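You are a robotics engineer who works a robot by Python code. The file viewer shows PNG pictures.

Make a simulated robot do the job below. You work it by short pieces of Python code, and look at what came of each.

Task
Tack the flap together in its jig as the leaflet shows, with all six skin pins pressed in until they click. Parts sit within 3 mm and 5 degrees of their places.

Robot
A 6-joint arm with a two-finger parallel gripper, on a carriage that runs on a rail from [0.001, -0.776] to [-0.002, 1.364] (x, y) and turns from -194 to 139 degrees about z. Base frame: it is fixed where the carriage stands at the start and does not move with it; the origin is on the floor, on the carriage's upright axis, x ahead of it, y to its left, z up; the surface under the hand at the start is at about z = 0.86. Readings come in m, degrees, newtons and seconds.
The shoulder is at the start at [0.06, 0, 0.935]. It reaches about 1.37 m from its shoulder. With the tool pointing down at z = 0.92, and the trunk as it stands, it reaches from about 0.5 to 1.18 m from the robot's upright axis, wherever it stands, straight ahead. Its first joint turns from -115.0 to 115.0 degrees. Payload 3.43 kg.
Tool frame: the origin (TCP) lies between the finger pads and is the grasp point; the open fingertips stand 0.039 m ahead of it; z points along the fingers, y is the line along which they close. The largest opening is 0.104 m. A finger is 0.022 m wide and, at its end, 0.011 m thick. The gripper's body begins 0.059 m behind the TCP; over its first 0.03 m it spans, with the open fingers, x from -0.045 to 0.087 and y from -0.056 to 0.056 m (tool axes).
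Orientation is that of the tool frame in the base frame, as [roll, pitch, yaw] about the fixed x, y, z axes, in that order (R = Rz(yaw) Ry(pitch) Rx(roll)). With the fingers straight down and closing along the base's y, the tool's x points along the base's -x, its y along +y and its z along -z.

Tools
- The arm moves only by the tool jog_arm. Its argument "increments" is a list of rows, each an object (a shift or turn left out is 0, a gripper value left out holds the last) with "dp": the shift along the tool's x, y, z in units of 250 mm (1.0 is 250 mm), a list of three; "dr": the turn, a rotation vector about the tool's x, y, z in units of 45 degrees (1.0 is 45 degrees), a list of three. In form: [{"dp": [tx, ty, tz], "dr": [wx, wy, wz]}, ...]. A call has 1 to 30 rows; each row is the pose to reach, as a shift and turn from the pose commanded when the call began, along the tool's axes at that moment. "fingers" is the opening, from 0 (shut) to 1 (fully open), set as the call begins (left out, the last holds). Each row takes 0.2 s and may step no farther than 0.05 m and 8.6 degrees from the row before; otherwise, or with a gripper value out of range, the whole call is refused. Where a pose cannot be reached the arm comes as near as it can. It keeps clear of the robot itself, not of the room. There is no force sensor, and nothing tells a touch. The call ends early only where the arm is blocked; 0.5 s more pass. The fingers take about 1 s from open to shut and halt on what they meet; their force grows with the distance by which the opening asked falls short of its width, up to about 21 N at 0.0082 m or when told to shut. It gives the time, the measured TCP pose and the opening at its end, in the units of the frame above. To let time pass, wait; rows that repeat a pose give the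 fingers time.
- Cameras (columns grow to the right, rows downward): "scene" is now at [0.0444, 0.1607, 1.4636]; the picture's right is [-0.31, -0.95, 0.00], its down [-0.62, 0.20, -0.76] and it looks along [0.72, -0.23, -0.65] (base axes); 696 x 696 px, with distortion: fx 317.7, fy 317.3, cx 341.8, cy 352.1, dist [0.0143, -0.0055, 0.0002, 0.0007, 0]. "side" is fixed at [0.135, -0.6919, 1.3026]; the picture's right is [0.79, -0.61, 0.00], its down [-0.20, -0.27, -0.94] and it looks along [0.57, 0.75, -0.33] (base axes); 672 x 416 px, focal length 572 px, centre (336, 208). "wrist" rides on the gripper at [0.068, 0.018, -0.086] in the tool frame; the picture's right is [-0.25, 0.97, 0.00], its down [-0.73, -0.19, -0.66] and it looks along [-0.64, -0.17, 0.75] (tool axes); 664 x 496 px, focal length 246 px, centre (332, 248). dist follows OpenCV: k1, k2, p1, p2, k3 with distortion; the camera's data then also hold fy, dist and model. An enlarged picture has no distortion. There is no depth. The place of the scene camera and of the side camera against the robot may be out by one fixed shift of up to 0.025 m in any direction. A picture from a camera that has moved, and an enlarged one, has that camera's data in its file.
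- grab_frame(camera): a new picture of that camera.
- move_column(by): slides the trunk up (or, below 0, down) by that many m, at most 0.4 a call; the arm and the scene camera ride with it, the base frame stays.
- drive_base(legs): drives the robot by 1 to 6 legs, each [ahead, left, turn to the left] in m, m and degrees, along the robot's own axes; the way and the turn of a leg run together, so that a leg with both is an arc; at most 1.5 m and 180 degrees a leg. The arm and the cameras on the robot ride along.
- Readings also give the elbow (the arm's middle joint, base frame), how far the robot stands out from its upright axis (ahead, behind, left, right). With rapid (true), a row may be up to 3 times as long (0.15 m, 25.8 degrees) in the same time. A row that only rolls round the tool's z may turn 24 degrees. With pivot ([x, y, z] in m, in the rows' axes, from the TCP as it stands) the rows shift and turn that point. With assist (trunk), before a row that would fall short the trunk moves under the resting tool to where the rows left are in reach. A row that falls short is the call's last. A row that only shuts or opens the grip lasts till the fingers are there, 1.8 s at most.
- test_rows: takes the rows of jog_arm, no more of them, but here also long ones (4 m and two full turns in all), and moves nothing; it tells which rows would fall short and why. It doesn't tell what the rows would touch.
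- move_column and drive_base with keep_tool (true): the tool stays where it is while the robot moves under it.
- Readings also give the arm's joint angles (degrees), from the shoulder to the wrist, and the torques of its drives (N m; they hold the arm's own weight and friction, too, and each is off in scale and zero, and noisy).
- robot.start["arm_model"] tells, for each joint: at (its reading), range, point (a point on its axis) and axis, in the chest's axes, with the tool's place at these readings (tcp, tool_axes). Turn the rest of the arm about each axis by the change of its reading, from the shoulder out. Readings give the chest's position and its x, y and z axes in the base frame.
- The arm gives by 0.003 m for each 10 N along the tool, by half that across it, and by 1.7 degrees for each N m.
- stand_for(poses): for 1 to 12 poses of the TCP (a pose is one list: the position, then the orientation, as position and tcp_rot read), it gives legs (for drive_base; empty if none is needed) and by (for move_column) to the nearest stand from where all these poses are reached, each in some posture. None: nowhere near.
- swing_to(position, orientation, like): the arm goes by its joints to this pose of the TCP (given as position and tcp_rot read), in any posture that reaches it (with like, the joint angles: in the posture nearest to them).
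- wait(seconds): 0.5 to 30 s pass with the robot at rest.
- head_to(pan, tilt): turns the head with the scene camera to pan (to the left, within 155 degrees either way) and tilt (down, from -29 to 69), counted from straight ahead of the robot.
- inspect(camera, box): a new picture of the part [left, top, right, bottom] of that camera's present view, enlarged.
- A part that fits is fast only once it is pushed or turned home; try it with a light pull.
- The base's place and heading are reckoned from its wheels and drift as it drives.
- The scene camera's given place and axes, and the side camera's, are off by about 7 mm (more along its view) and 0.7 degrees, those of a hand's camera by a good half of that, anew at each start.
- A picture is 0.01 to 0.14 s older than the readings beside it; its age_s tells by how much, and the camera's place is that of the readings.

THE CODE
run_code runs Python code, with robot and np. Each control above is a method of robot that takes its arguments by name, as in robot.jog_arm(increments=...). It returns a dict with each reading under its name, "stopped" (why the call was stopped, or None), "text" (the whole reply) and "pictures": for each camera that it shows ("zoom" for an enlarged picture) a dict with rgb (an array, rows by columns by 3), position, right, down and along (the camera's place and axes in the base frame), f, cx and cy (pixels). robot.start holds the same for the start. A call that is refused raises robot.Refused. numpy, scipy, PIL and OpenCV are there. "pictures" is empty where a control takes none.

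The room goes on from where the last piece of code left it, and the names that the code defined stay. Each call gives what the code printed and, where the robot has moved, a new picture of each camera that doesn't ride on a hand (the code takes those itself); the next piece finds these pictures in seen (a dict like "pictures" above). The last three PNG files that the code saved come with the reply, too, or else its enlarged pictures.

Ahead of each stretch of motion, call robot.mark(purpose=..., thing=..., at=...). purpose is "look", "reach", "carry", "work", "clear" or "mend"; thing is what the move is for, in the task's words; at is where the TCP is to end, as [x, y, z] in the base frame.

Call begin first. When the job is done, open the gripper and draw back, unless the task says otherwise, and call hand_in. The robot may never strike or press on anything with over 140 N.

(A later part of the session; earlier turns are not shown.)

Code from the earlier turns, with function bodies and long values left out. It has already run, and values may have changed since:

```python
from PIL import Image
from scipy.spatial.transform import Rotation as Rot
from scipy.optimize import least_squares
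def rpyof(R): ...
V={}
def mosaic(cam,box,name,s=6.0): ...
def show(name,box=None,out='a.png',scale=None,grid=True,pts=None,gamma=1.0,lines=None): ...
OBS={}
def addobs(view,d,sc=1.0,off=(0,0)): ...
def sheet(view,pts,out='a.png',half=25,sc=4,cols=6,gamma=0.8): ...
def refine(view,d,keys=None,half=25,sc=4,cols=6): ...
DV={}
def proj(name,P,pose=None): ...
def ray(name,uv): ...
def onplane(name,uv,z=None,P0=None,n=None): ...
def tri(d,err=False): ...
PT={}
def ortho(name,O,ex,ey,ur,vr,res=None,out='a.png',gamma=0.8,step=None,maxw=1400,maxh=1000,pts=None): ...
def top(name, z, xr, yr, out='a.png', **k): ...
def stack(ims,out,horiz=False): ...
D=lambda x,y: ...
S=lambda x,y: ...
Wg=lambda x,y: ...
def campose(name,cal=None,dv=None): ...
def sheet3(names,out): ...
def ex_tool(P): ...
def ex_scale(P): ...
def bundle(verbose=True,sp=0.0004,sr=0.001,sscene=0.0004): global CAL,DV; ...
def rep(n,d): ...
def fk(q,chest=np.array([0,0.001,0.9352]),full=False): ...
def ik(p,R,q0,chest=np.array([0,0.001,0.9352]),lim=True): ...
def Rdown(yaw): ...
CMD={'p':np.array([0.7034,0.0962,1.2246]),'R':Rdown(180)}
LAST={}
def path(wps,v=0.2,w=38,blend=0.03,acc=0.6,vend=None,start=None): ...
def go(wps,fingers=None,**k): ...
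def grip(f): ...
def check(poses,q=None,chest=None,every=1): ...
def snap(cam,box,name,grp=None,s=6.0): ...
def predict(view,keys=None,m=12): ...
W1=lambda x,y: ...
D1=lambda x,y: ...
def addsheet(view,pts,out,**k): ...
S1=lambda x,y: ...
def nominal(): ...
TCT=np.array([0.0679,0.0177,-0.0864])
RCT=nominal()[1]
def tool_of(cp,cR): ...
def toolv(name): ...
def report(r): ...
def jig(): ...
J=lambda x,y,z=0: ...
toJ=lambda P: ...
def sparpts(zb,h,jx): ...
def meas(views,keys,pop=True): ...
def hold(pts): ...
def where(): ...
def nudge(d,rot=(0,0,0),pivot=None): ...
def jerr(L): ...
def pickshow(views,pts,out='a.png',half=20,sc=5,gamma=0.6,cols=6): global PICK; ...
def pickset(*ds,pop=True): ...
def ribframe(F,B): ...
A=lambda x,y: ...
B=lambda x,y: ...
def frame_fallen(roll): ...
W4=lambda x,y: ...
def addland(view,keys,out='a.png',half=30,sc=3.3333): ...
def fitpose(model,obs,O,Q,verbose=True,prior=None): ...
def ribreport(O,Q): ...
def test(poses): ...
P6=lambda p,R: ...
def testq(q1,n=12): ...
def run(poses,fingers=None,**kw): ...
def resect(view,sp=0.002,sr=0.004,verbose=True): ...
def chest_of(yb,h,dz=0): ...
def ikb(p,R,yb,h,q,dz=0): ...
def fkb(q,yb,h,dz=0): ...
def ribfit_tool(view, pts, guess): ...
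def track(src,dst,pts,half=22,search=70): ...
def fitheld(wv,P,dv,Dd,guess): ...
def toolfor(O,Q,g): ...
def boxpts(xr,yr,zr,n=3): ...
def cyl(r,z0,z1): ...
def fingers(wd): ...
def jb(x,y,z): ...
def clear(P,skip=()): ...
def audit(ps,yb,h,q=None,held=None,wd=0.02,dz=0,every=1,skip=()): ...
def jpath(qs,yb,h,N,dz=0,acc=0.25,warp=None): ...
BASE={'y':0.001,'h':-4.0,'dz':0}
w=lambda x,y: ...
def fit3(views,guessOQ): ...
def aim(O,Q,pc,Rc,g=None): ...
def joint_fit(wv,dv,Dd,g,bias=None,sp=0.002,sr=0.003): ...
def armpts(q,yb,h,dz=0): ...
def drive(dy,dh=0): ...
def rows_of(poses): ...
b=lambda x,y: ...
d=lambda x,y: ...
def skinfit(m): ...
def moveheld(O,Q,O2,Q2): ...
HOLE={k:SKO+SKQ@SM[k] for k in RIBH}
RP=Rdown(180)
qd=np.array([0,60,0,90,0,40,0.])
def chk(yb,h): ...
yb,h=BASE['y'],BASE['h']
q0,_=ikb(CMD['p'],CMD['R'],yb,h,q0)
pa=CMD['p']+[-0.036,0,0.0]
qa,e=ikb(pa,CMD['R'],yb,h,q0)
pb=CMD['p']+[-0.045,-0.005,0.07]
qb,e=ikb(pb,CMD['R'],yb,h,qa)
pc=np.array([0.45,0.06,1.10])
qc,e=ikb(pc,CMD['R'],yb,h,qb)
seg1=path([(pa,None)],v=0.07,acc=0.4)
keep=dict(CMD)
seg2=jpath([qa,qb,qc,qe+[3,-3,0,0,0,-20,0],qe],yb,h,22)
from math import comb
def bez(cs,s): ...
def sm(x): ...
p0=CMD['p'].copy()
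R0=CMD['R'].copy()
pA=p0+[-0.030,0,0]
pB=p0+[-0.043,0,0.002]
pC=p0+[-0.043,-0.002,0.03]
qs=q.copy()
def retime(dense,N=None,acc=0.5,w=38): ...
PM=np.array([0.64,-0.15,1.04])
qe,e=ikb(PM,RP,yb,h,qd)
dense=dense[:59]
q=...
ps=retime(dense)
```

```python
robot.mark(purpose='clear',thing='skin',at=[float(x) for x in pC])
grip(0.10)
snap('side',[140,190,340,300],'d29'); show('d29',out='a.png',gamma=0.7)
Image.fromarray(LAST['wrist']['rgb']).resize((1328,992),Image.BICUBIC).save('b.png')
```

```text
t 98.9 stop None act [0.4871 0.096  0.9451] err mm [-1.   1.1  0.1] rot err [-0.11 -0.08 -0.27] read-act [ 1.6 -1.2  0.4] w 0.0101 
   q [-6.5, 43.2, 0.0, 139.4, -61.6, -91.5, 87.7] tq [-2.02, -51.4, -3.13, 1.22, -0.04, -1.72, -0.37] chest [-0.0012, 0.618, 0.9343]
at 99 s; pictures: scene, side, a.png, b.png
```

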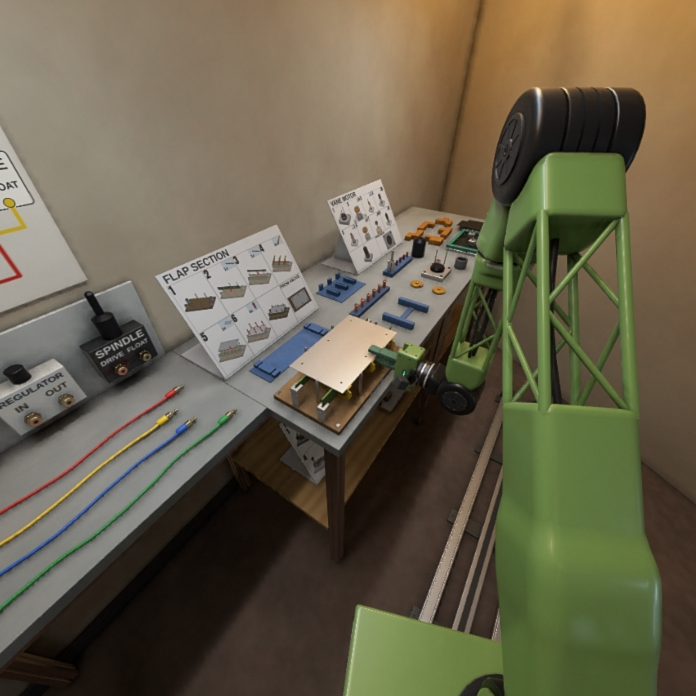

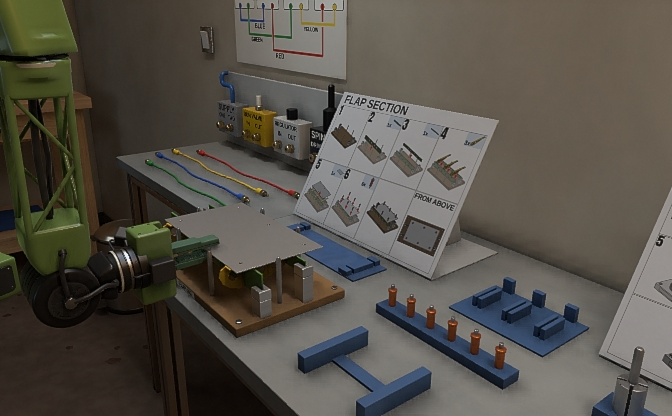

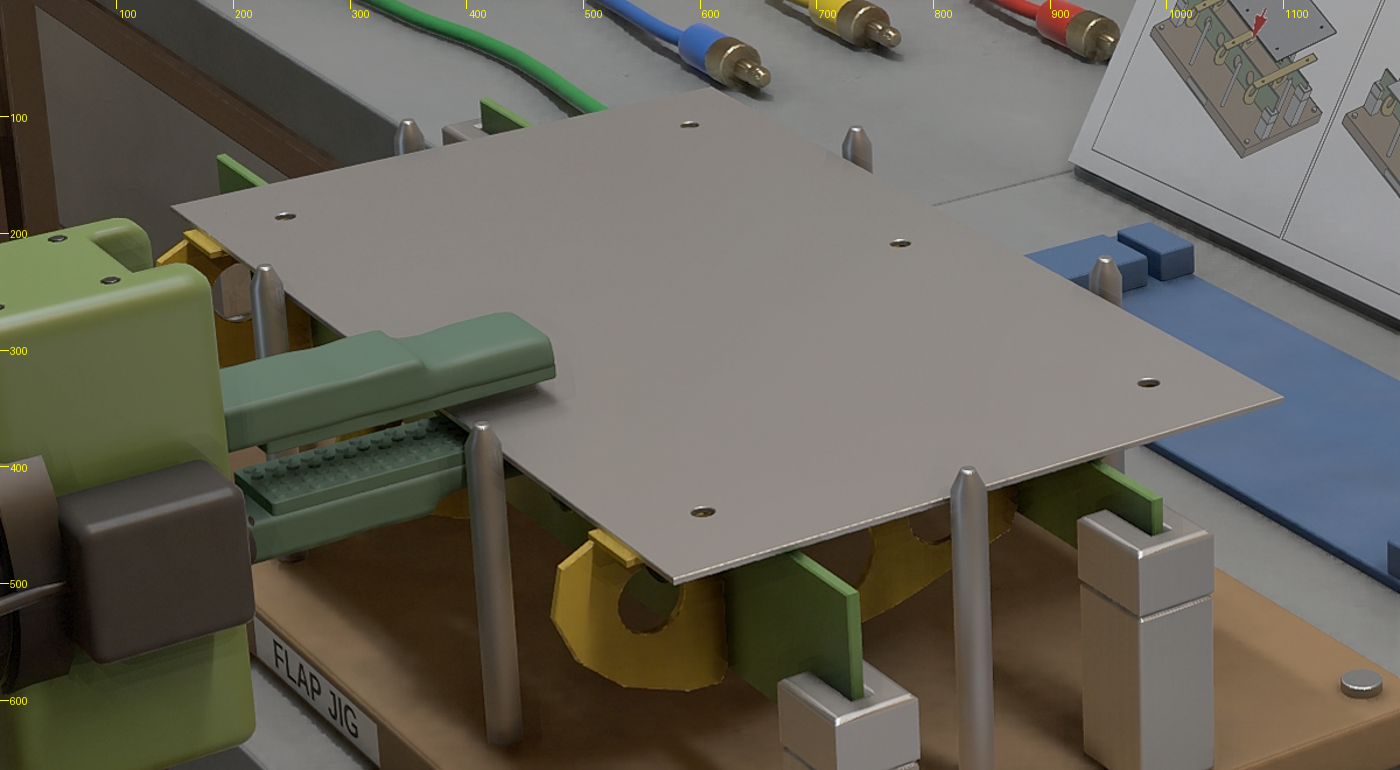

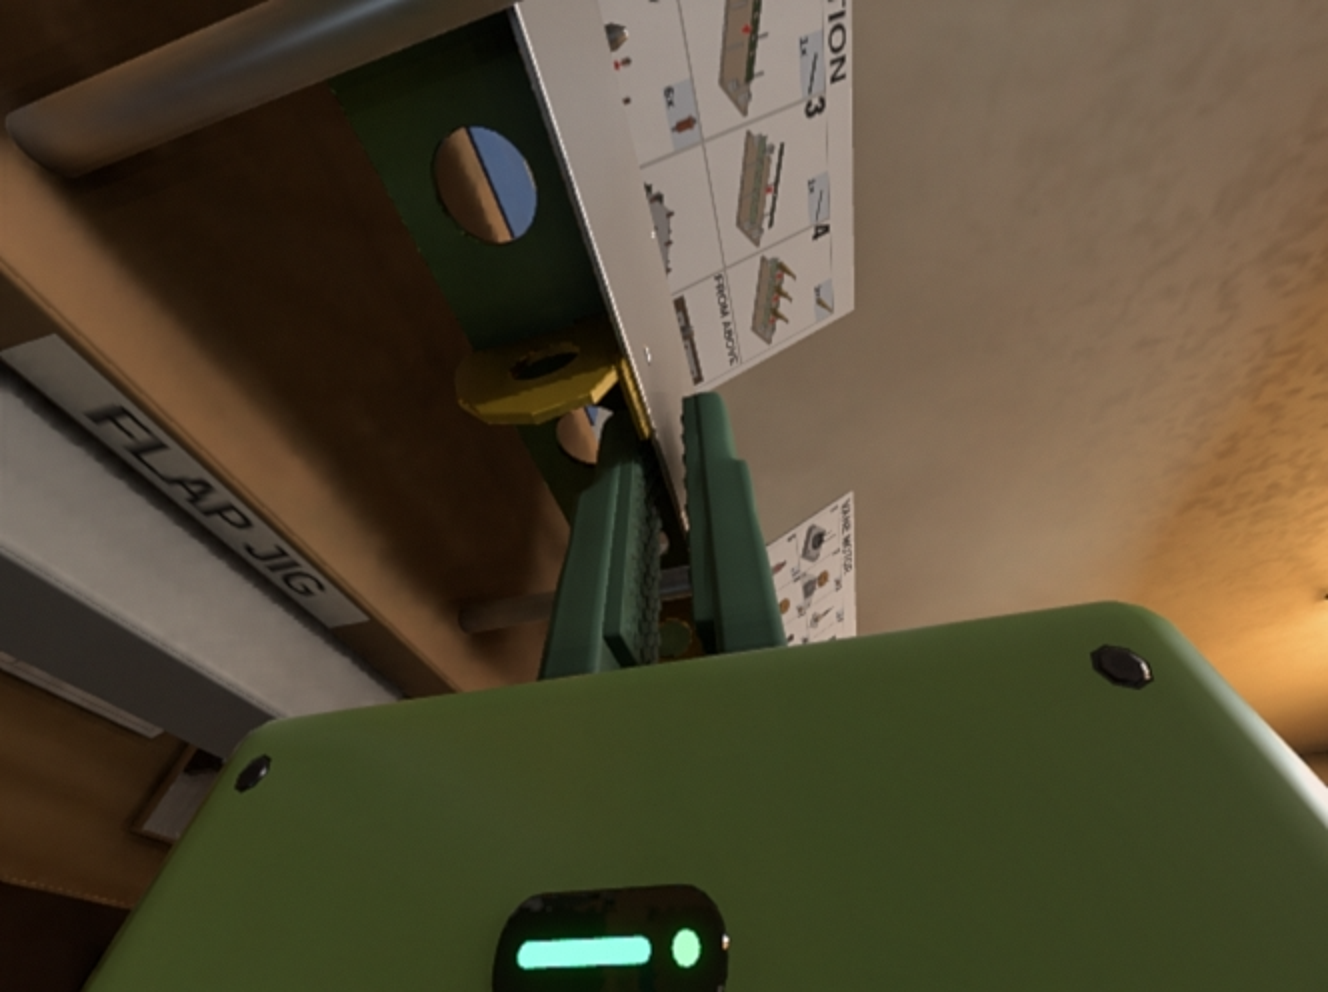

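```python
robot.mark(purpose='reach',thing='skin pin',at=[float(x) for x in PM])
run(ps)
snap('side',[140,190,340,300],'d30'); show('d30',out='a.png',gamma=0.7)
Image.fromarray(LAST['wrist']['rgb']).resize((1328,992),Image.BICUBIC).save('b.png')
```

```text
t 105.2 stop None act [ 0.6393 -0.1496  1.0406] err mm [-0.7  0.4  0.6] rot err [ 0.1  -0.1  -0.09] read-act [-0.3  0.4  1.3] w 0.0101 
   q [-19.0, 43.2, 0.0, 71.6, 0.2, 65.3, -49.0] tq [-1.98, -64.19, -3.26, -13.22, -0.05, -0.3, -0.21] chest [-0.0012, 0.6182, 0.9343]
at 105 s; pictures: scene, side, a.png, b.png
```

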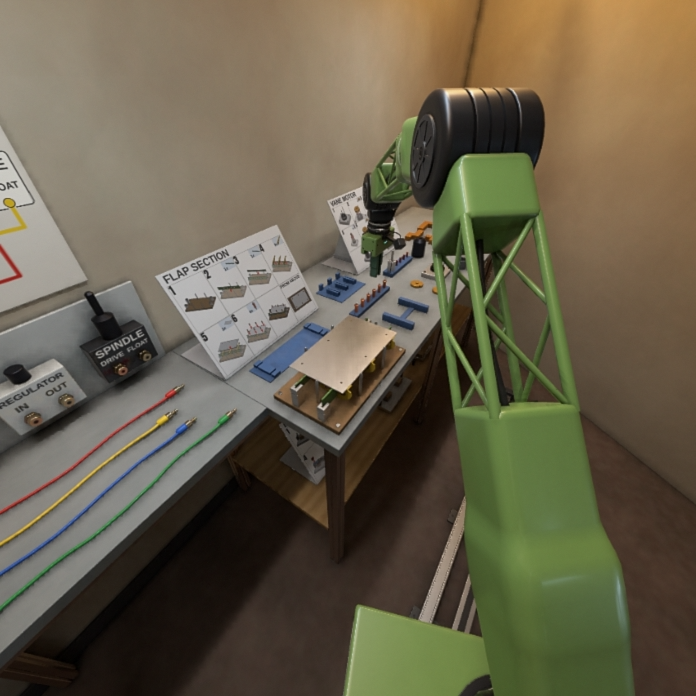

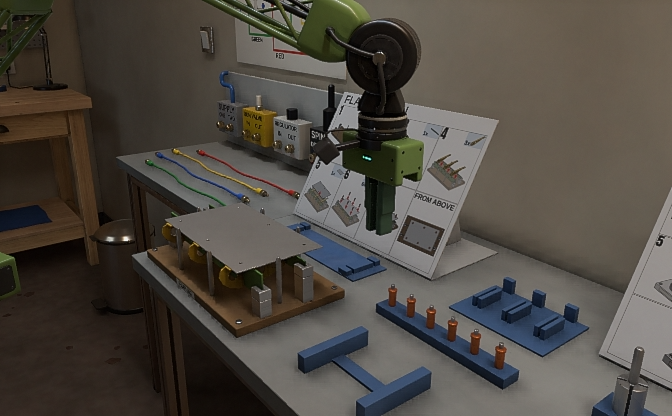

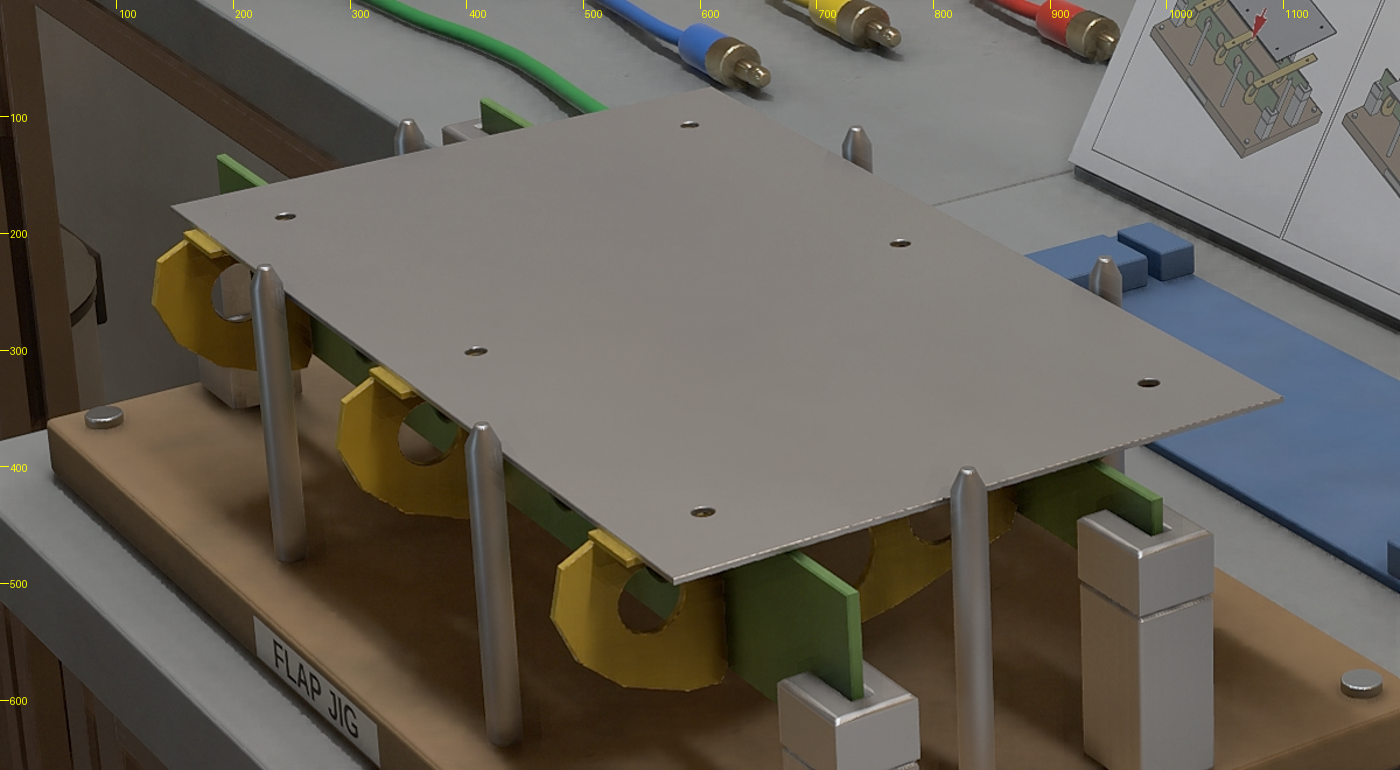

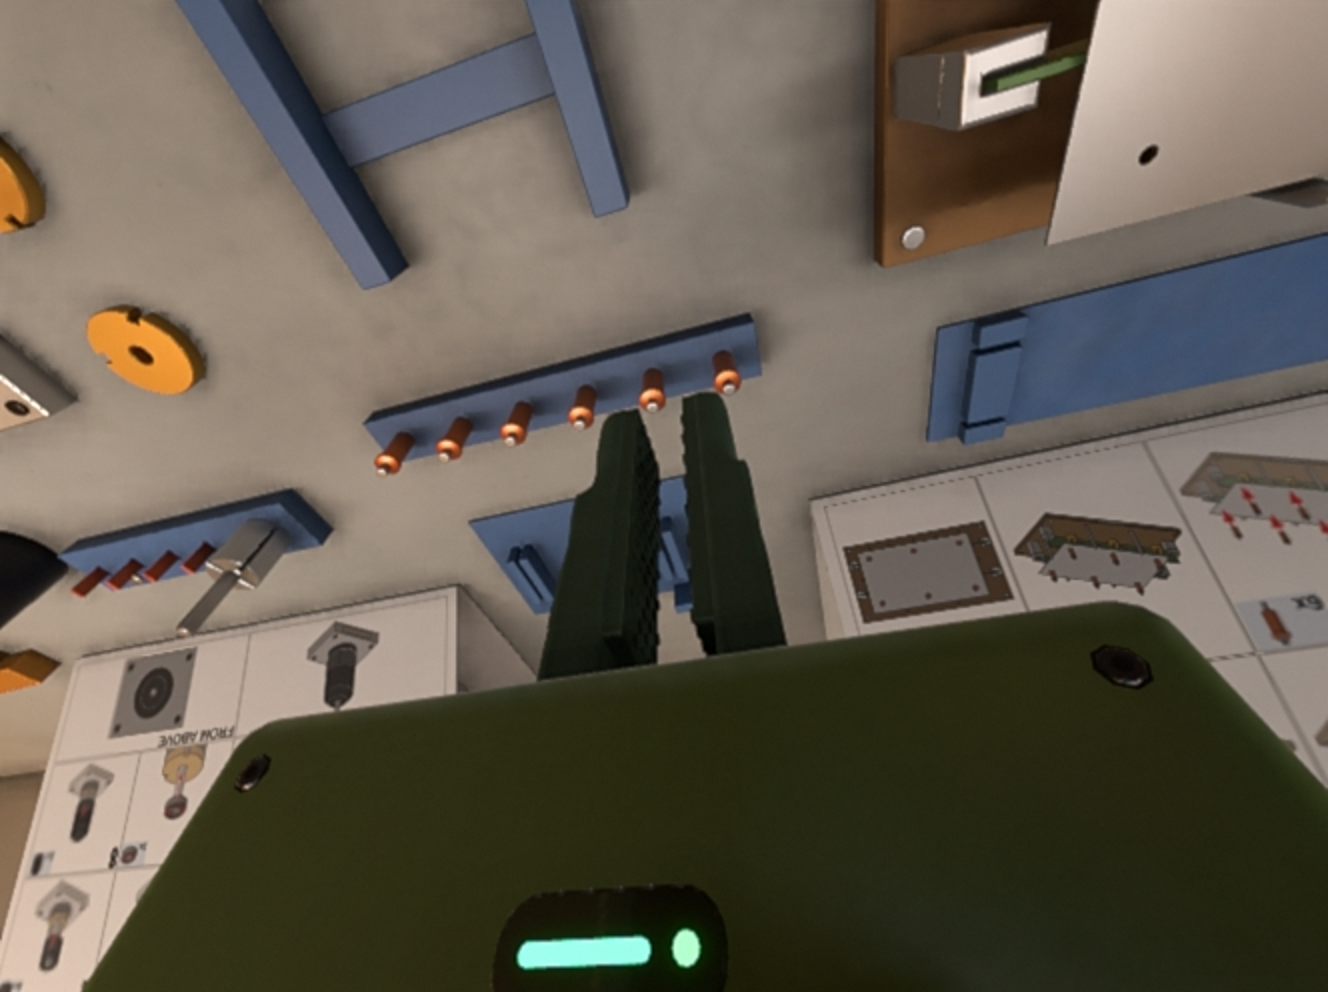

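```python
snap('scene',[270,300,410,435],'s30'); DV[V['s30']['grp']]=DV['s23'].copy()
snap('wrist',[150,0,664,260],'w30')
pickshow(['d30','s30'],HOLE,half=16,sc=6)
print(LAST['text'][-900:])
```

```text
clock: 105.2
position: [0.639, -0.1492, 1.0419]
tcp_rot: [179.9, 0.1, 179.9]
gripper_width: 0.0101
joint angles: [-19.0, 43.2, 0.0, 71.6, 0.2, 65.3, -49.0]
joint torques: [-1.98, -64.19, -3.26, -13.22, -0.05, -0.3, -0.21]
elbow: [0.3521, 0.1797, 1.4069]
joints allow a turn about the tool's z of: [220.0, -120.0]
trunk travel left (down, up): [-0.55, 0.44]
robot x, y, heading: [-0.0004, 0.6199, -68.1]
stands out: [1.558, 0.955, 0.488, 0.729]
chest position: [-0.0012, 0.6182, 0.9343]
chest axes: [[0.3732, -0.9278, 0.0002], [0.9278, 0.3732, 0.0], [-0.0001, 0.0001, 1.0]]
head pan, tilt: [12.1, 40.6]
at 105 s; pictures: a.png
```

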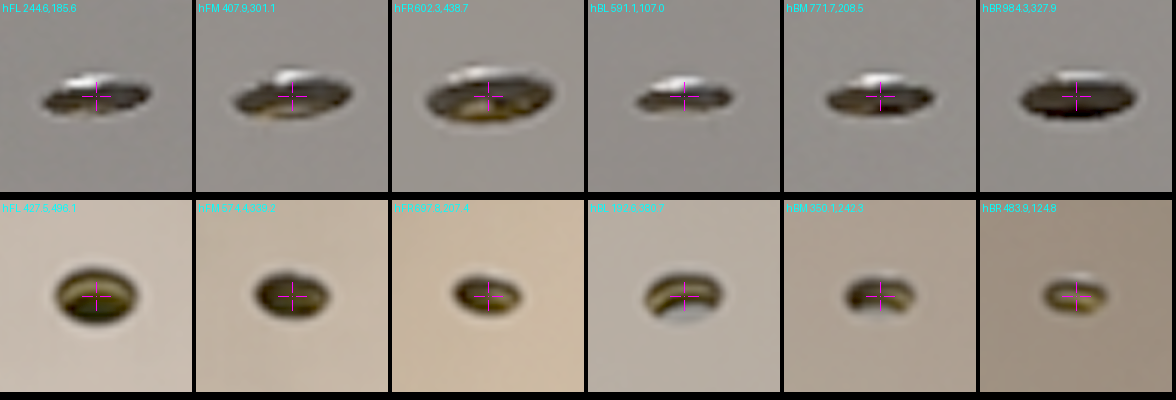

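```python
robot.mark(purpose='reach',thing='skin pin',at=[float(x) for x in PM])
dh=-35-BASE['h']; dy=0.45-BASE['y']; hh=np.radians(-35)
r=robot.drive_base(legs=[[0.0,0.0,float(dh)],[float(dy*np.sin(hh)),float(dy*np.cos(hh)),0.0]],keep_tool=True); print(r['text'])
c1,R1=np.array(r['chest position']),np.array(r['chest axes']).T
BASE.update(y=c1[1],h=rpyof(R1)[2]); report(r); print(BASE)
```

```text
clock: 114.0
position: [0.6394, -0.1487, 1.0414]
tcp_rot: [180.0, 0.2, 180.0]
gripper_width: 0.0101
joint angles: [8.8, 33.3, 0.0, 92.5, 0.3, 54.1, -43.9]
joint torques: [-2.98, -54.6, -3.49, -13.68, -0.21, -0.09, -0.35]
elbow: [0.3506, 0.1297, 1.4861]
trunk travel left (down, up): [-0.55, 0.44]
robot x, y, heading: [-0.0016, 0.4521, -35.0]
stands out: [0.949, 0.767, 1.013, 1.27]
chest position: [-0.0014, 0.4516, 0.9358]
chest axes: [[0.8188, -0.574, -0.0001], [0.574, 0.8188, -0.0001], [0.0001, 0.0001, 1.0]]
head pan, tilt: [12.1, 40.6]
t 114.0 stop None act [ 0.6398 -0.1502  1.0397] err mm [-0.2 -0.2 -0.3] rot err [ 0.03 -0.21  0.05] read-act [-0.4  1.5  1.7] w 0.0101 
   q [8.8, 33.3, 0.0, 92.5, 0.3, 54.1, -43.9] tq [-2.98, -54.6, -3.49, -13.68, -0.21, -0.09, -0.35] chest [-0.0014, 0.4516, 0.9358]
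{'y': np.float64(0.4516), 'h': np.float64(-35.03145040244193), 'dz': 0}
at 114 s; pictures: scene, side
```

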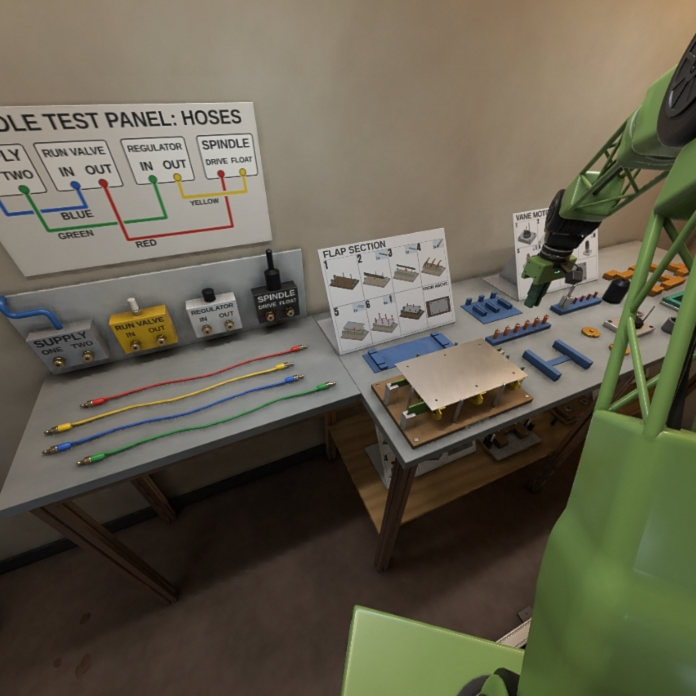

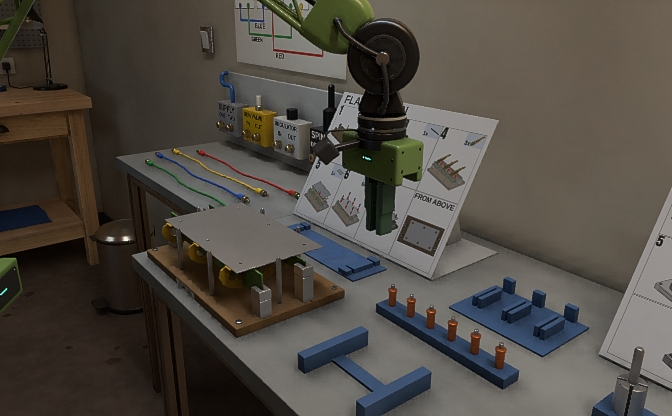

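```python
for k in HOLE: PT['k'+k]=HOLE[k].copy()
snap('scene',[360,290,560,455],'s31'); DV[V['s31']['grp']]=np.zeros(6)
snap('wrist',[150,0,664,260],'w31')
keys=['scrFL','scrFR','scrBL','pFL','pFR','pL','pR','pBL','pBR']+['k'+k for k in HOLE]+['pin1','pin3','pin6']
addland('s31',keys,'a.png'); print(list(OBS['s31']))
addland('w31',['pin1','pin2','pin3','pin4','pin5','pin6','scrBR','khBR'],'b.png')
```

```text
['scrFL', 'scrFR', 'scrBL', 'pFL', 'pFR', 'pL', 'pR', 'pBL', 'pBR', 'khFL', 'khFM', 'khFR', 'khBL', 'khBM', 'khBR', 'pin1', 'pin3', 'pin6']
at 114 s; pictures: a.png, b.png
```

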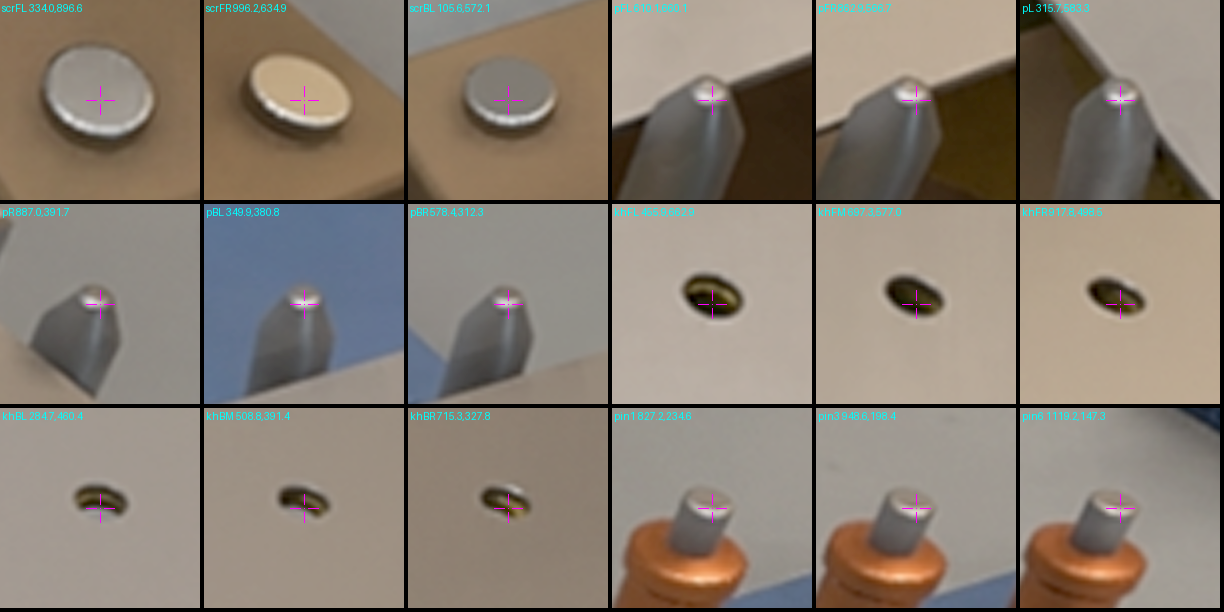

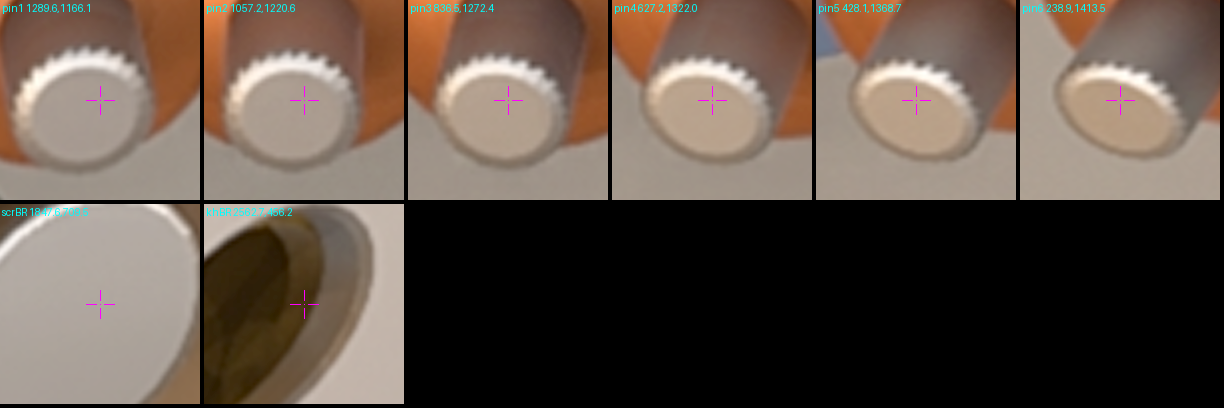

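```python
refine('s31',dict(scrFL=(98,89),scrFR=(300,90),scrBL=(510,90),pFL=(709,89),pFR=(912,89),pL=(1121,89),pR=(96,296),pBL=(305,295),pBR=(508,296),khFL=(712,297),khFM=(914,297),khFR=(1116,296),khBL=(101,501),khBM=(303,501),khBR=(505,500),pin1=(708,501),pin3=(909,501),pin6=(1113,502)))
resect('s31')
refine('w31',dict(pin1=(82,115),pin2=(293,115),pin3=(502,116),pin4=(709,117),pin5=(914,117),pin6=(1119,117),scrBR=None,khBR=None))
resect('w31',sp=0.001,sr=0.002)
print(toolv('w31'))
show('w31',[1900,250,2700,900],'a.png')
```

```text
s31 dp [-0.19  1.18  0.5 ] dr [-0.02  0.07 -0.04] rms 0.39 max 0.9
w31 dp [-0.69  0.53  0.43] dr [ 0.08  0.02 -0.05] rms 0.32 max 0.8
(array([ 0.6391, -0.1496,  1.0401]), array([[-1.    ,  0.    ,  0.0034],
       [ 0.    ,  1.    ,  0.002 ],
       [-0.0034,  0.002 , -1.    ]]))
at 114 s; pictures: a.png
```

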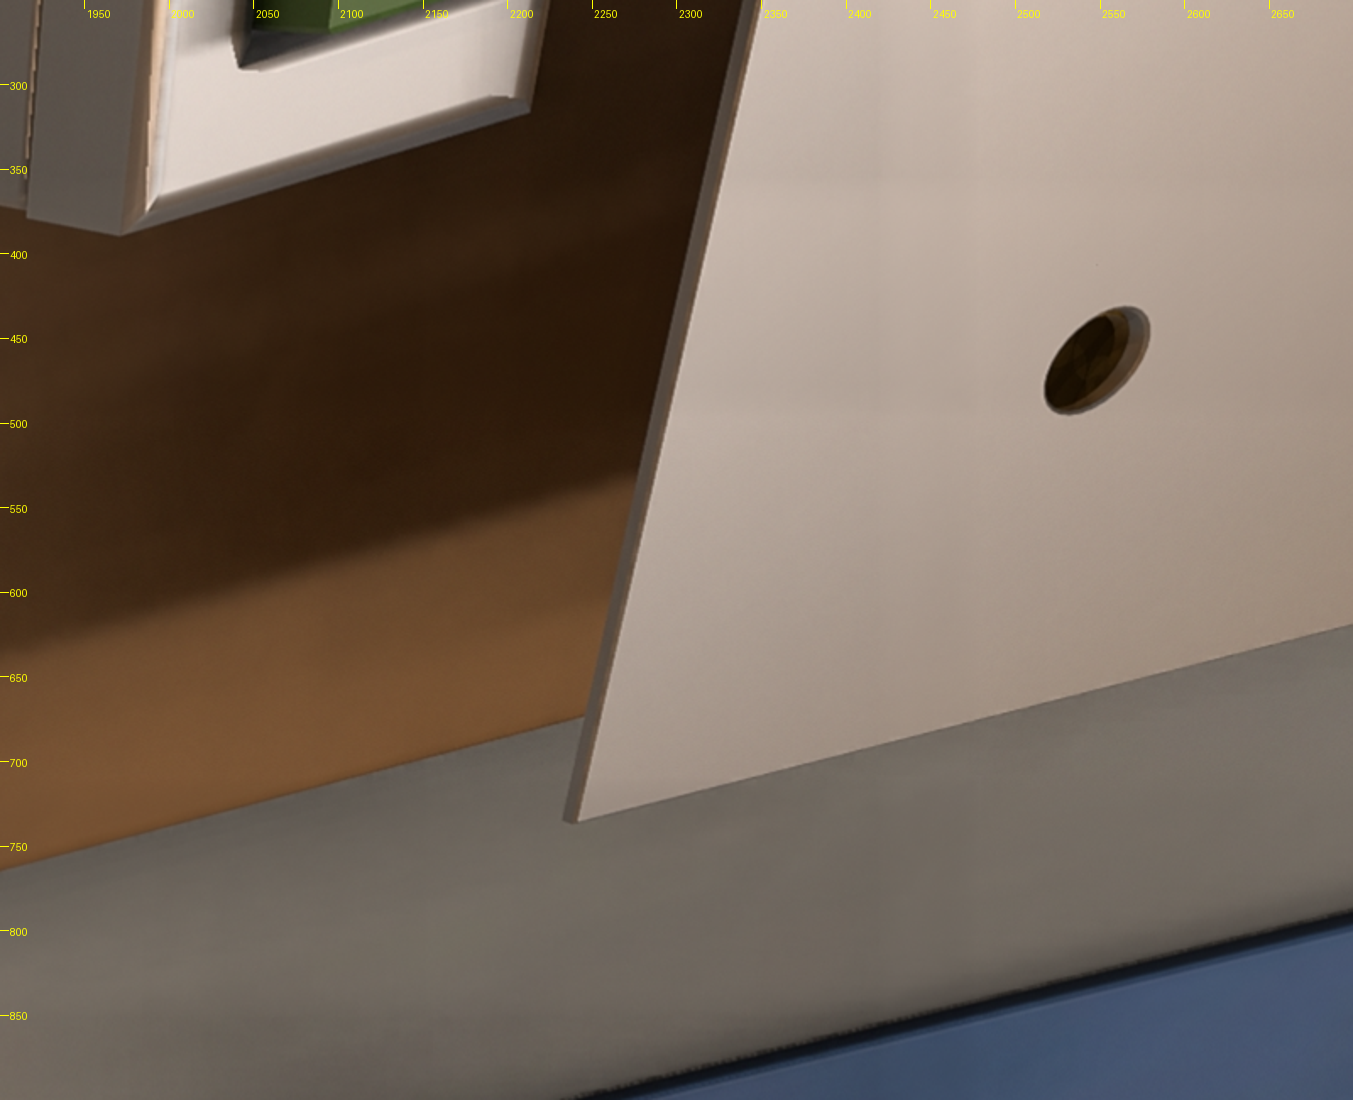

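```python
ZG=0.9058
G=np.array([PT['pin1'][0],PT['pin1'][1],ZG])
robot.mark(purpose='reach',thing='skin pin',at=[float(x) for x in G])
go([(G+[0,0,0.06],RP,0.025),(G,RP)],fingers=0.25,v=0.13)
snap('wrist',[250,140,420,330],'w32'); snap('side',[365,250,440,330],'d32')
show('w32',out='a.png',gamma=0.6); show('d32',out='b.png',gamma=0.6)
```

```text
t 116.1 stop None act [ 0.69   -0.1286  0.907 ] err mm [-0.5  2.1  1.2] rot err [ 0.01 -0.24 -0.04] read-act [ 1.2 -0.6  0.7] w 0.0261 
   q [5.4, 41.4, 0.0, 94.9, 0.3, 43.6, -40.6] tq [-2.73, -61.85, -4.06, -9.72, -0.05, -0.1, -0.52] chest [-0.0015, 0.4515, 0.9358]
at 116 s; pictures: scene, side, a.png, b.png
```

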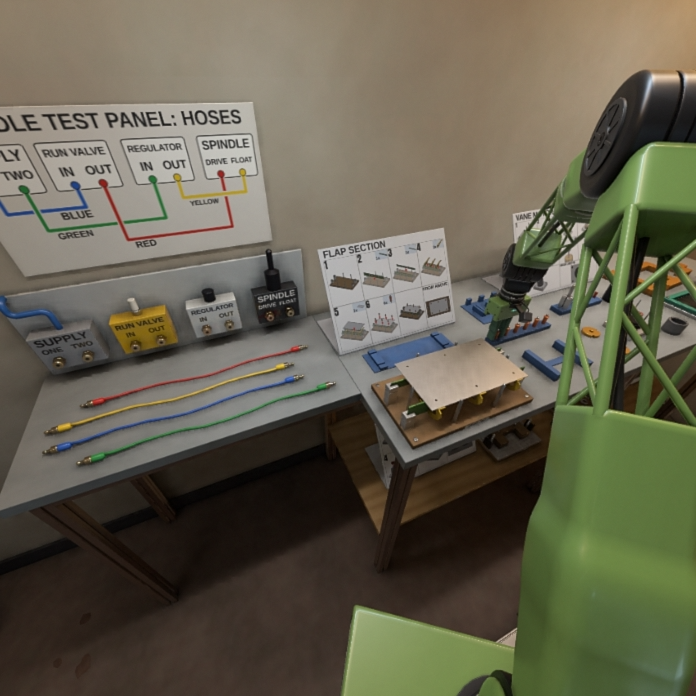

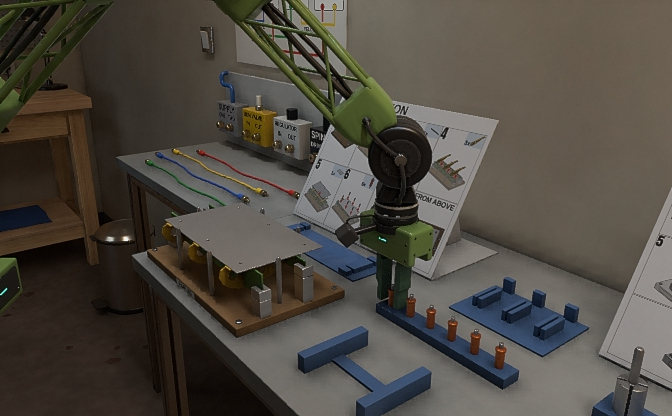

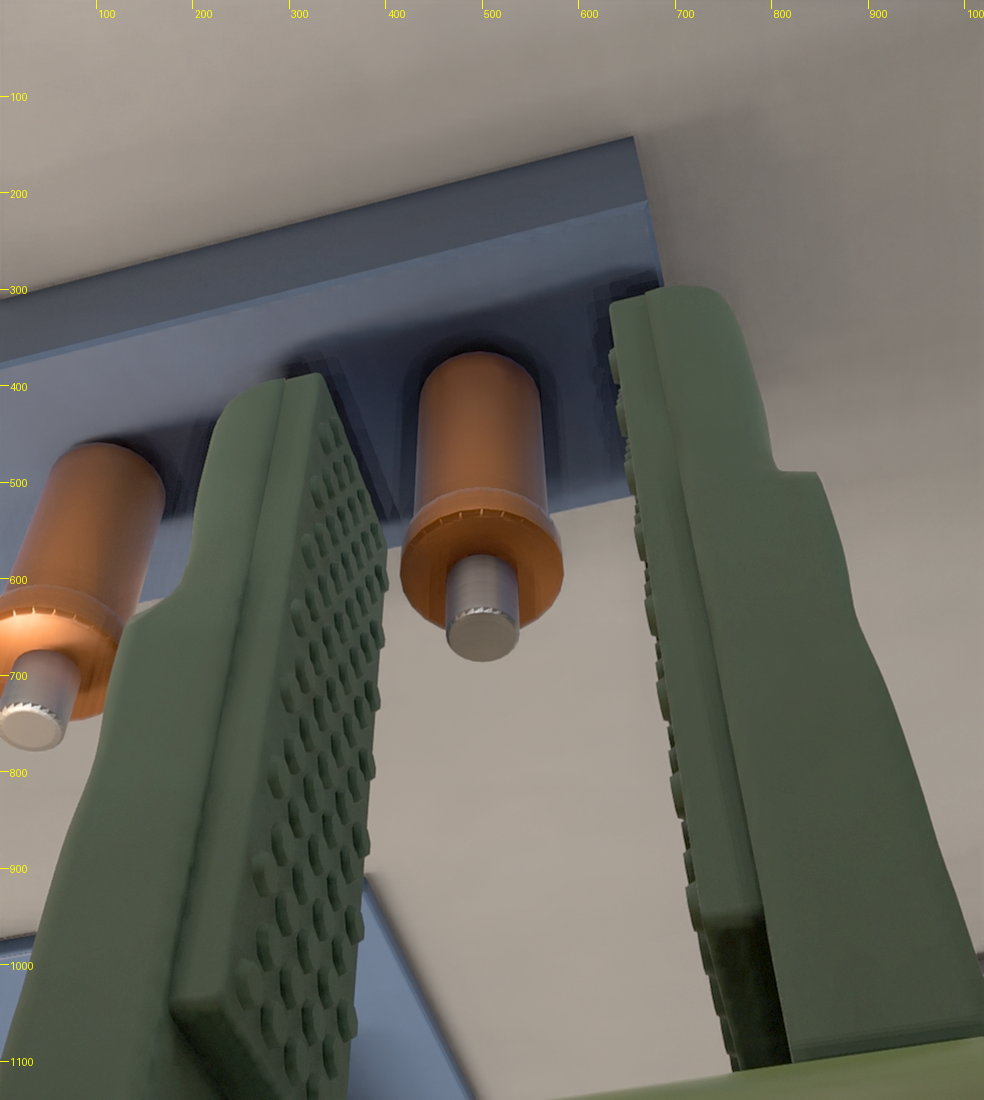

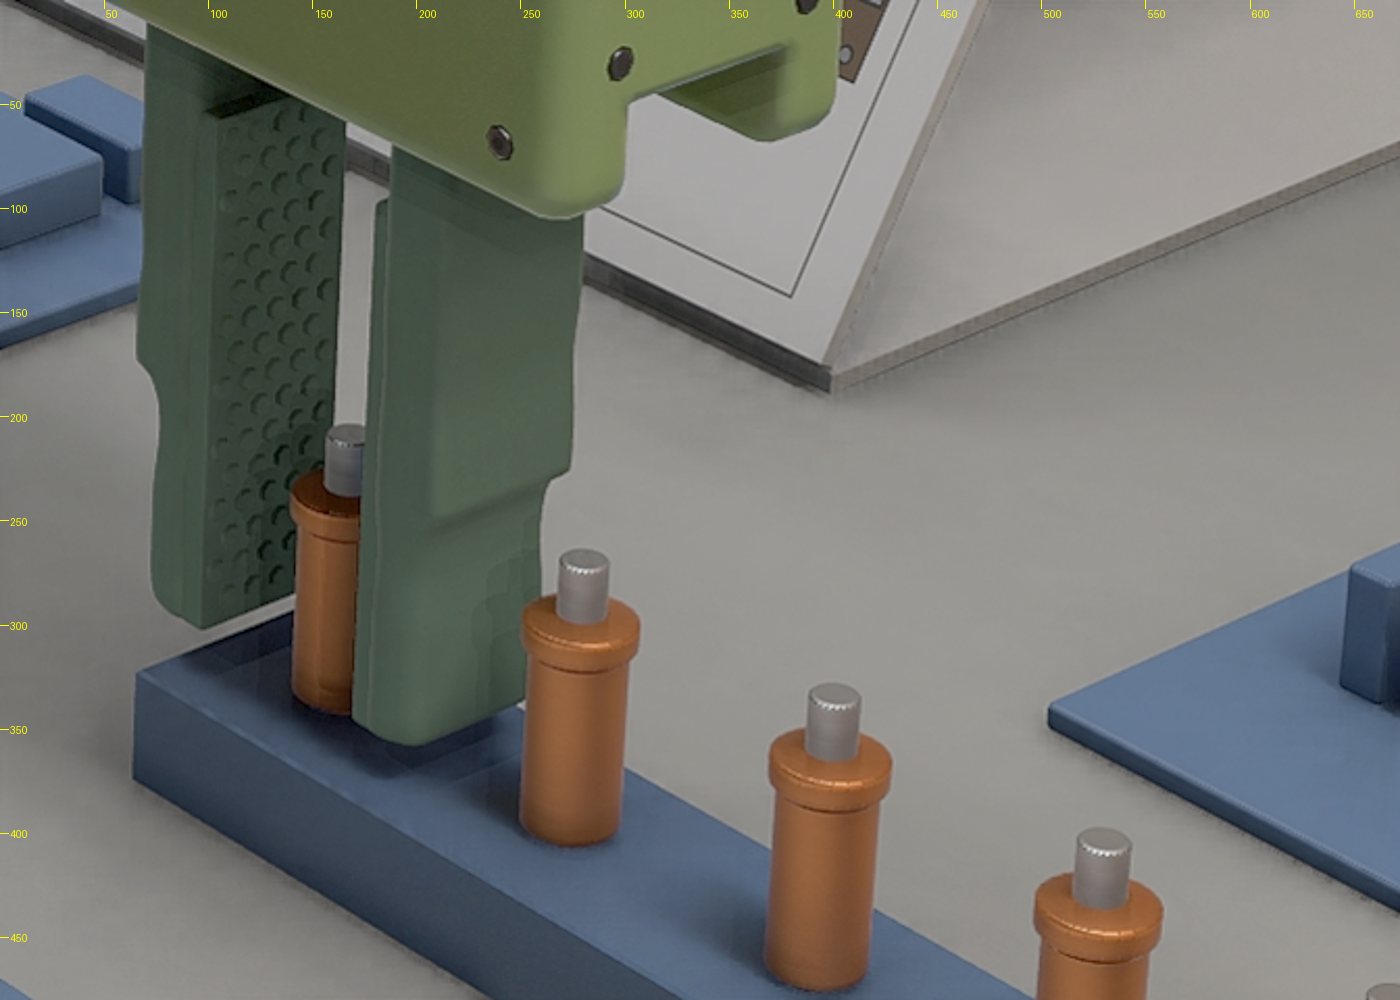

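```python
print(RCT,TCT)
def intool(view,uv,z=None,x=None):
    p,R=toolv(view); c,d=ray(view,uv); c=(c-p)@R; d=d@R
    return c+d*((z-c[2])/d[2] if z is not None else (x-c[0])/d[0])
p,R=toolv('w32'); print(p)
s=1100/1140
print('plunger top',intool('w32',np.array([483,635])/s,z=p[2]-0.9125)*1000)
print('collar top',intool('w32',np.array([482,573])/s,z=p[2]-0.9055)*1000)
print('pin2 top',intool('w32',np.array([33,728])/s,z=p[2]-0.9125)*1000)
for uv in [(320,373),(610,305),(222,992),(702,910)]: print(uv,intool('w32',np.array(uv)/s,x=0.011)*1000)
```

```text
[[-0.253  -0.7296 -0.6353]
 [ 0.9675 -0.1912 -0.1656]
 [-0.0006 -0.6566  0.7543]] [ 0.0679  0.0177 -0.0864]
[ 0.69   -0.1286  0.907 ]
plunger top [-0.7922 -1.1615 -5.5178]
collar top [ 0.0548 -0.9848  1.4822]
pin2 top [ -1.214  -41.2239  -5.5178]
(320, 373) [ 11.     -13.4201  21.6618]
(610, 305) [11.     13.6972 21.7052]
(222, 992) [ 11.     -13.4965 -45.5429]
(702, 910) [ 11.      13.6116 -45.2371]
at 116 s; pictures: none, as the robot has not moved
```

```python
pz=nudge([0,-0.0012,-0.0005])
run([pz,pz],fingers=0.0)
snap('wrist',[270,150,380,232],'w33'); snap('wrist',[270,190,380,272],'w33b')
snap('wrist',[280,160,390,270],'w33')
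show('w33',out='a.png',gamma=0.6,scale=1.5)
```

```text
t 116.8 stop None act [ 0.6879 -0.13    0.9069] err mm [-2.6  1.9  1.6] rot err [ 0.06 -0.1   0.02] read-act [ 1.9 -0.4 -1.6] w 0.0121 
   q [5.4, 41.5, 0.0, 94.7, 0.3, 43.8, -40.7] tq [-2.82, -61.19, -3.29, -9.41, -0.15, -0.23, -0.42] chest [-0.0015, 0.4515, 0.9358]
at 117 s; pictures: scene, side, a.png
```

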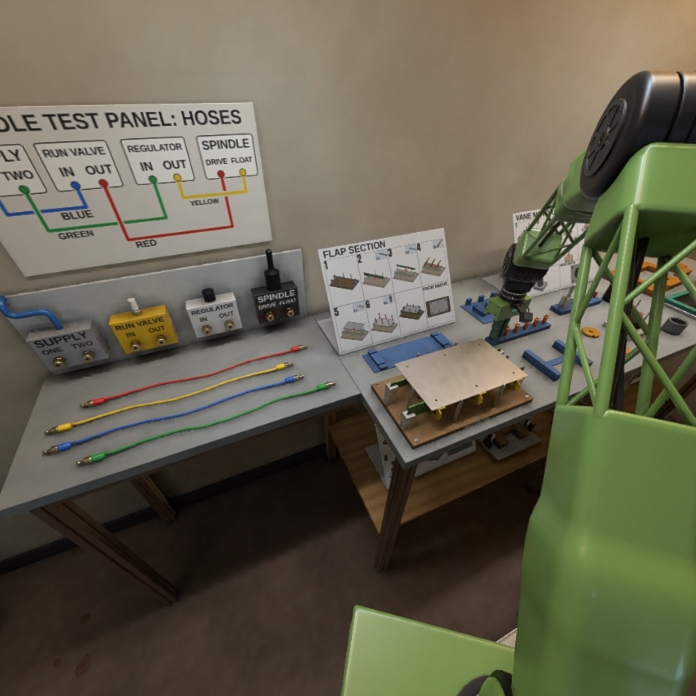

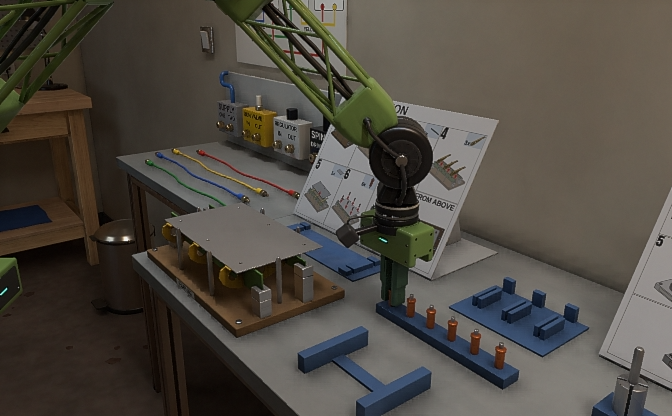

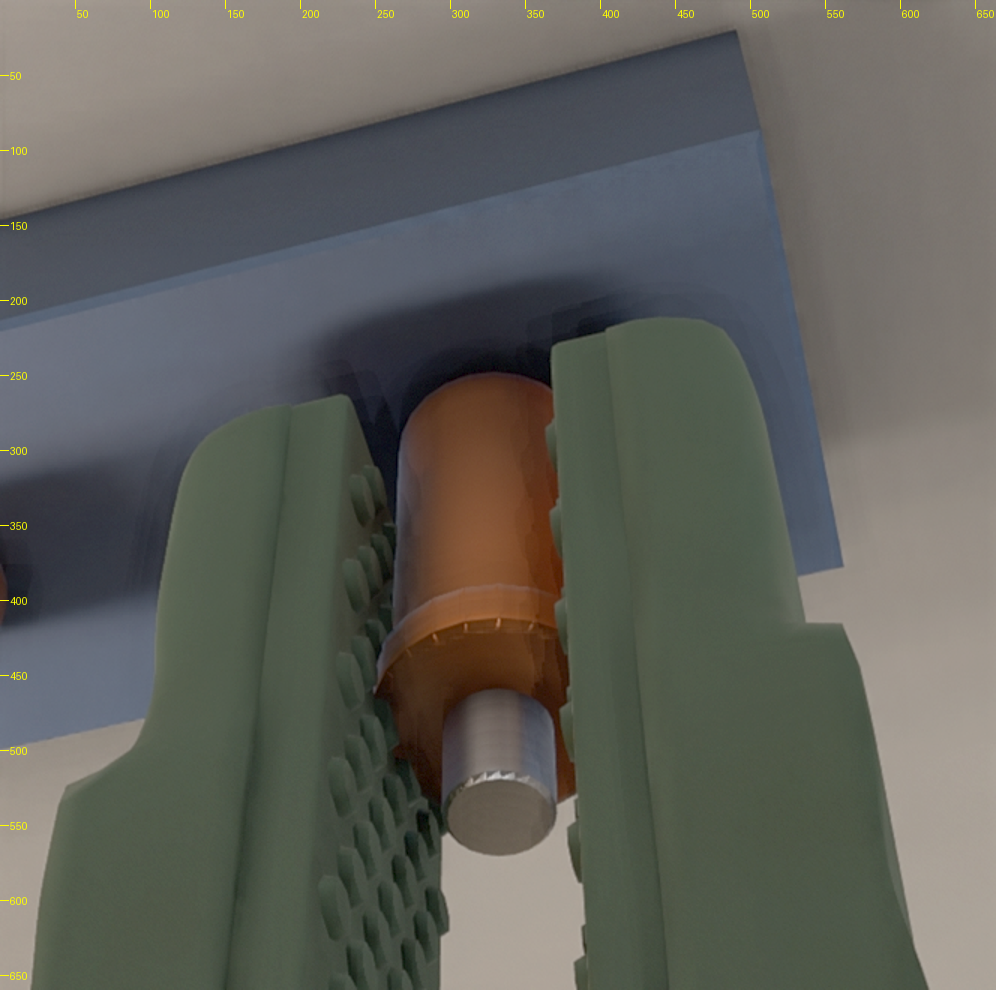

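```python
def arc(p0,p1,up0,up1,ztop,v=0.21,v0=0.1,v1=0.08,R=None,acc=0.5,lead=0.22):
    """straight up by up0, a smooth arch at height ztop, straight down by up1"""
    R=RP if R is None else R
    a=p0+[0,0,up0]; b=p1+[0,0,up1]; z=np.zeros(7); D=[]
    for s in np.linspace(0,1,20): D.append((p0+(a-p0)*s,R,z,v0))
    d=b-a; d[2]=0; L=np.linalg.norm(d); u=d/L; l=min(L/2,0.11)
    m0=np.r_[(a+u*l)[:2],ztop]; m1=np.r_[(b-u*l)[:2],ztop]
    for s in np.linspace(0,1,50)[1:]: D.append((bez([a,np.r_[a[:2],ztop],m0],s),R,z,v0+(v-v0)*min(1,2*s)))
    if np.linalg.norm(m1-m0)>1e-6:
        for s in np.linspace(0,1,20)[1:]: D.append((m0+(m1-m0)*s,R,z,v))
    for s in np.linspace(0,1,50)[1:]: D.append((bez([m1,np.r_[b[:2],ztop],b],s),R,z,v1+(v-v1)*min(1,1.6*(1-s))))
    if up1>0:
        for s in np.linspace(0,1,20)[1:]: D.append((b+(p1-b)*s,R,z,v1))
    return retime(D,acc=acc)
PINP=np.array([[0,0,0.043],[0,0,0.036],[0.006,0,0.03],[-0.006,0,0.03],[0,0.006,0.03],[0,-0.006,0.03]])
H=np.r_[HOLE['hFL'][:2],0.996]
ps=arc(CMD['p'],H,0.025,0.003,1.025)
audit(ps,BASE['y'],BASE['h'],held=PINP,wd=0.012,skip=('pins',))
print(np.max([np.linalg.norm(b[0]-a[0]) for a,b in zip(ps,ps[1:])]))
```

```text
0 [ 0.691 -0.132  0.909] [  6.  41.  95.   0.  44. -41.] st  0  | body    66 skin     fing    27 bench    arm   158 skin     held     6 bench   
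1 [ 0.691 -0.132  0.921] [  6.  41.  94.   0.  45. -41.] st  1  | body    70 skin     fing    39 bench    arm   168 skin     held    17 bench   
2 [ 0.69  -0.132  0.94 ] [  6.  40.  93.   0.  47. -41.] st  2  | body    81 skin     fing    58 bench    arm   184 skin     held    36 bench   
3 [ 0.689 -0.128  0.964] [  5.  38.  93.   0.  49. -40.] st  2  | body    95 skin     fing    82 bench    arm   204 skin     held    61 bench   
4 [ 0.682 -0.115  0.993] [  5.  36.  94.   0.  50. -40.] st  2  | body   113 skin     fing    89 skin     arm   226 skin     held    90 bench   
5 [ 0.667 -0.086  1.016] [  4.  33.  97.   0.  50. -39.] st  3  | body   128 skin     fing    71 skin     arm   241 skin     held    77 skin    
6 [ 0.649 -0.051  1.024] [  3.  30. 101.   0.  48. -38.] st  5  | body   136 skin     fing    58 skin     arm   245 skin     held    48 skin    
7 [ 0.631 -0.014  1.025] [  2.  28. 106.   0.  46. -37.] st  5  | body   131 pBR      fing    56 skin     arm   239 pBR      held    34 skin    
8 [0.613 0.022 1.025] [  0.  25. 111.   0.  44. -35.] st  5  | body   130 pBR      fing    56 skin     arm   236 pBR      held    34 skin    
9 [0.594 0.058 1.025] [ -2.  23. 115.   0.  42. -33.] st  4  | body   131 pR       fing    56 skin     arm   238 pBR      held    34 skin    
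10 [0.576 0.094 1.025] [ -4.  21. 119.   0.  40. -32.] st  4  | body   136 skin     fing    56 skin     arm   242 skin     held    34 skin    
11 [0.558 0.13  1.025] [ -6.  19. 123.   0.  38. -29.] st  4  | body   136 skin     fing    56 skin     arm   242 pFR      held    34 skin    
12 [0.539 0.166 1.024] [ -8.  17. 127.   0.  36. -27.] st  4  | body   132 pFL      fing    55 skin     arm   240 pL       held    34 skin    
13 [0.521 0.202 1.019] [-11.  15. 131.   0.  34. -25.] st  4  | body   124 pL       fing    50 pFL      arm   230 pL       held    29 skin    
14 [0.509 0.225 1.009] [-12.  15. 134.   0.  32. -23.] st  3  | body   114 pFL      fing    40 skin     arm   220 pFL      held    19 skin    
15 [0.507 0.23  0.999] [-13.  15. 135.   0.  30. -22.] st  2  | body   104 pFL      fing    30 skin     arm   210 pFL      held     9 skin    
16 [0.507 0.23  0.996] [-13.  15. 135.   0.  29. -22.] st  0  | body   101 pFL      fing    27 skin     arm   207 pFL      held     5 skin    
0.04053874832326389
at 117 s; pictures: none, as the robot has not moved
```

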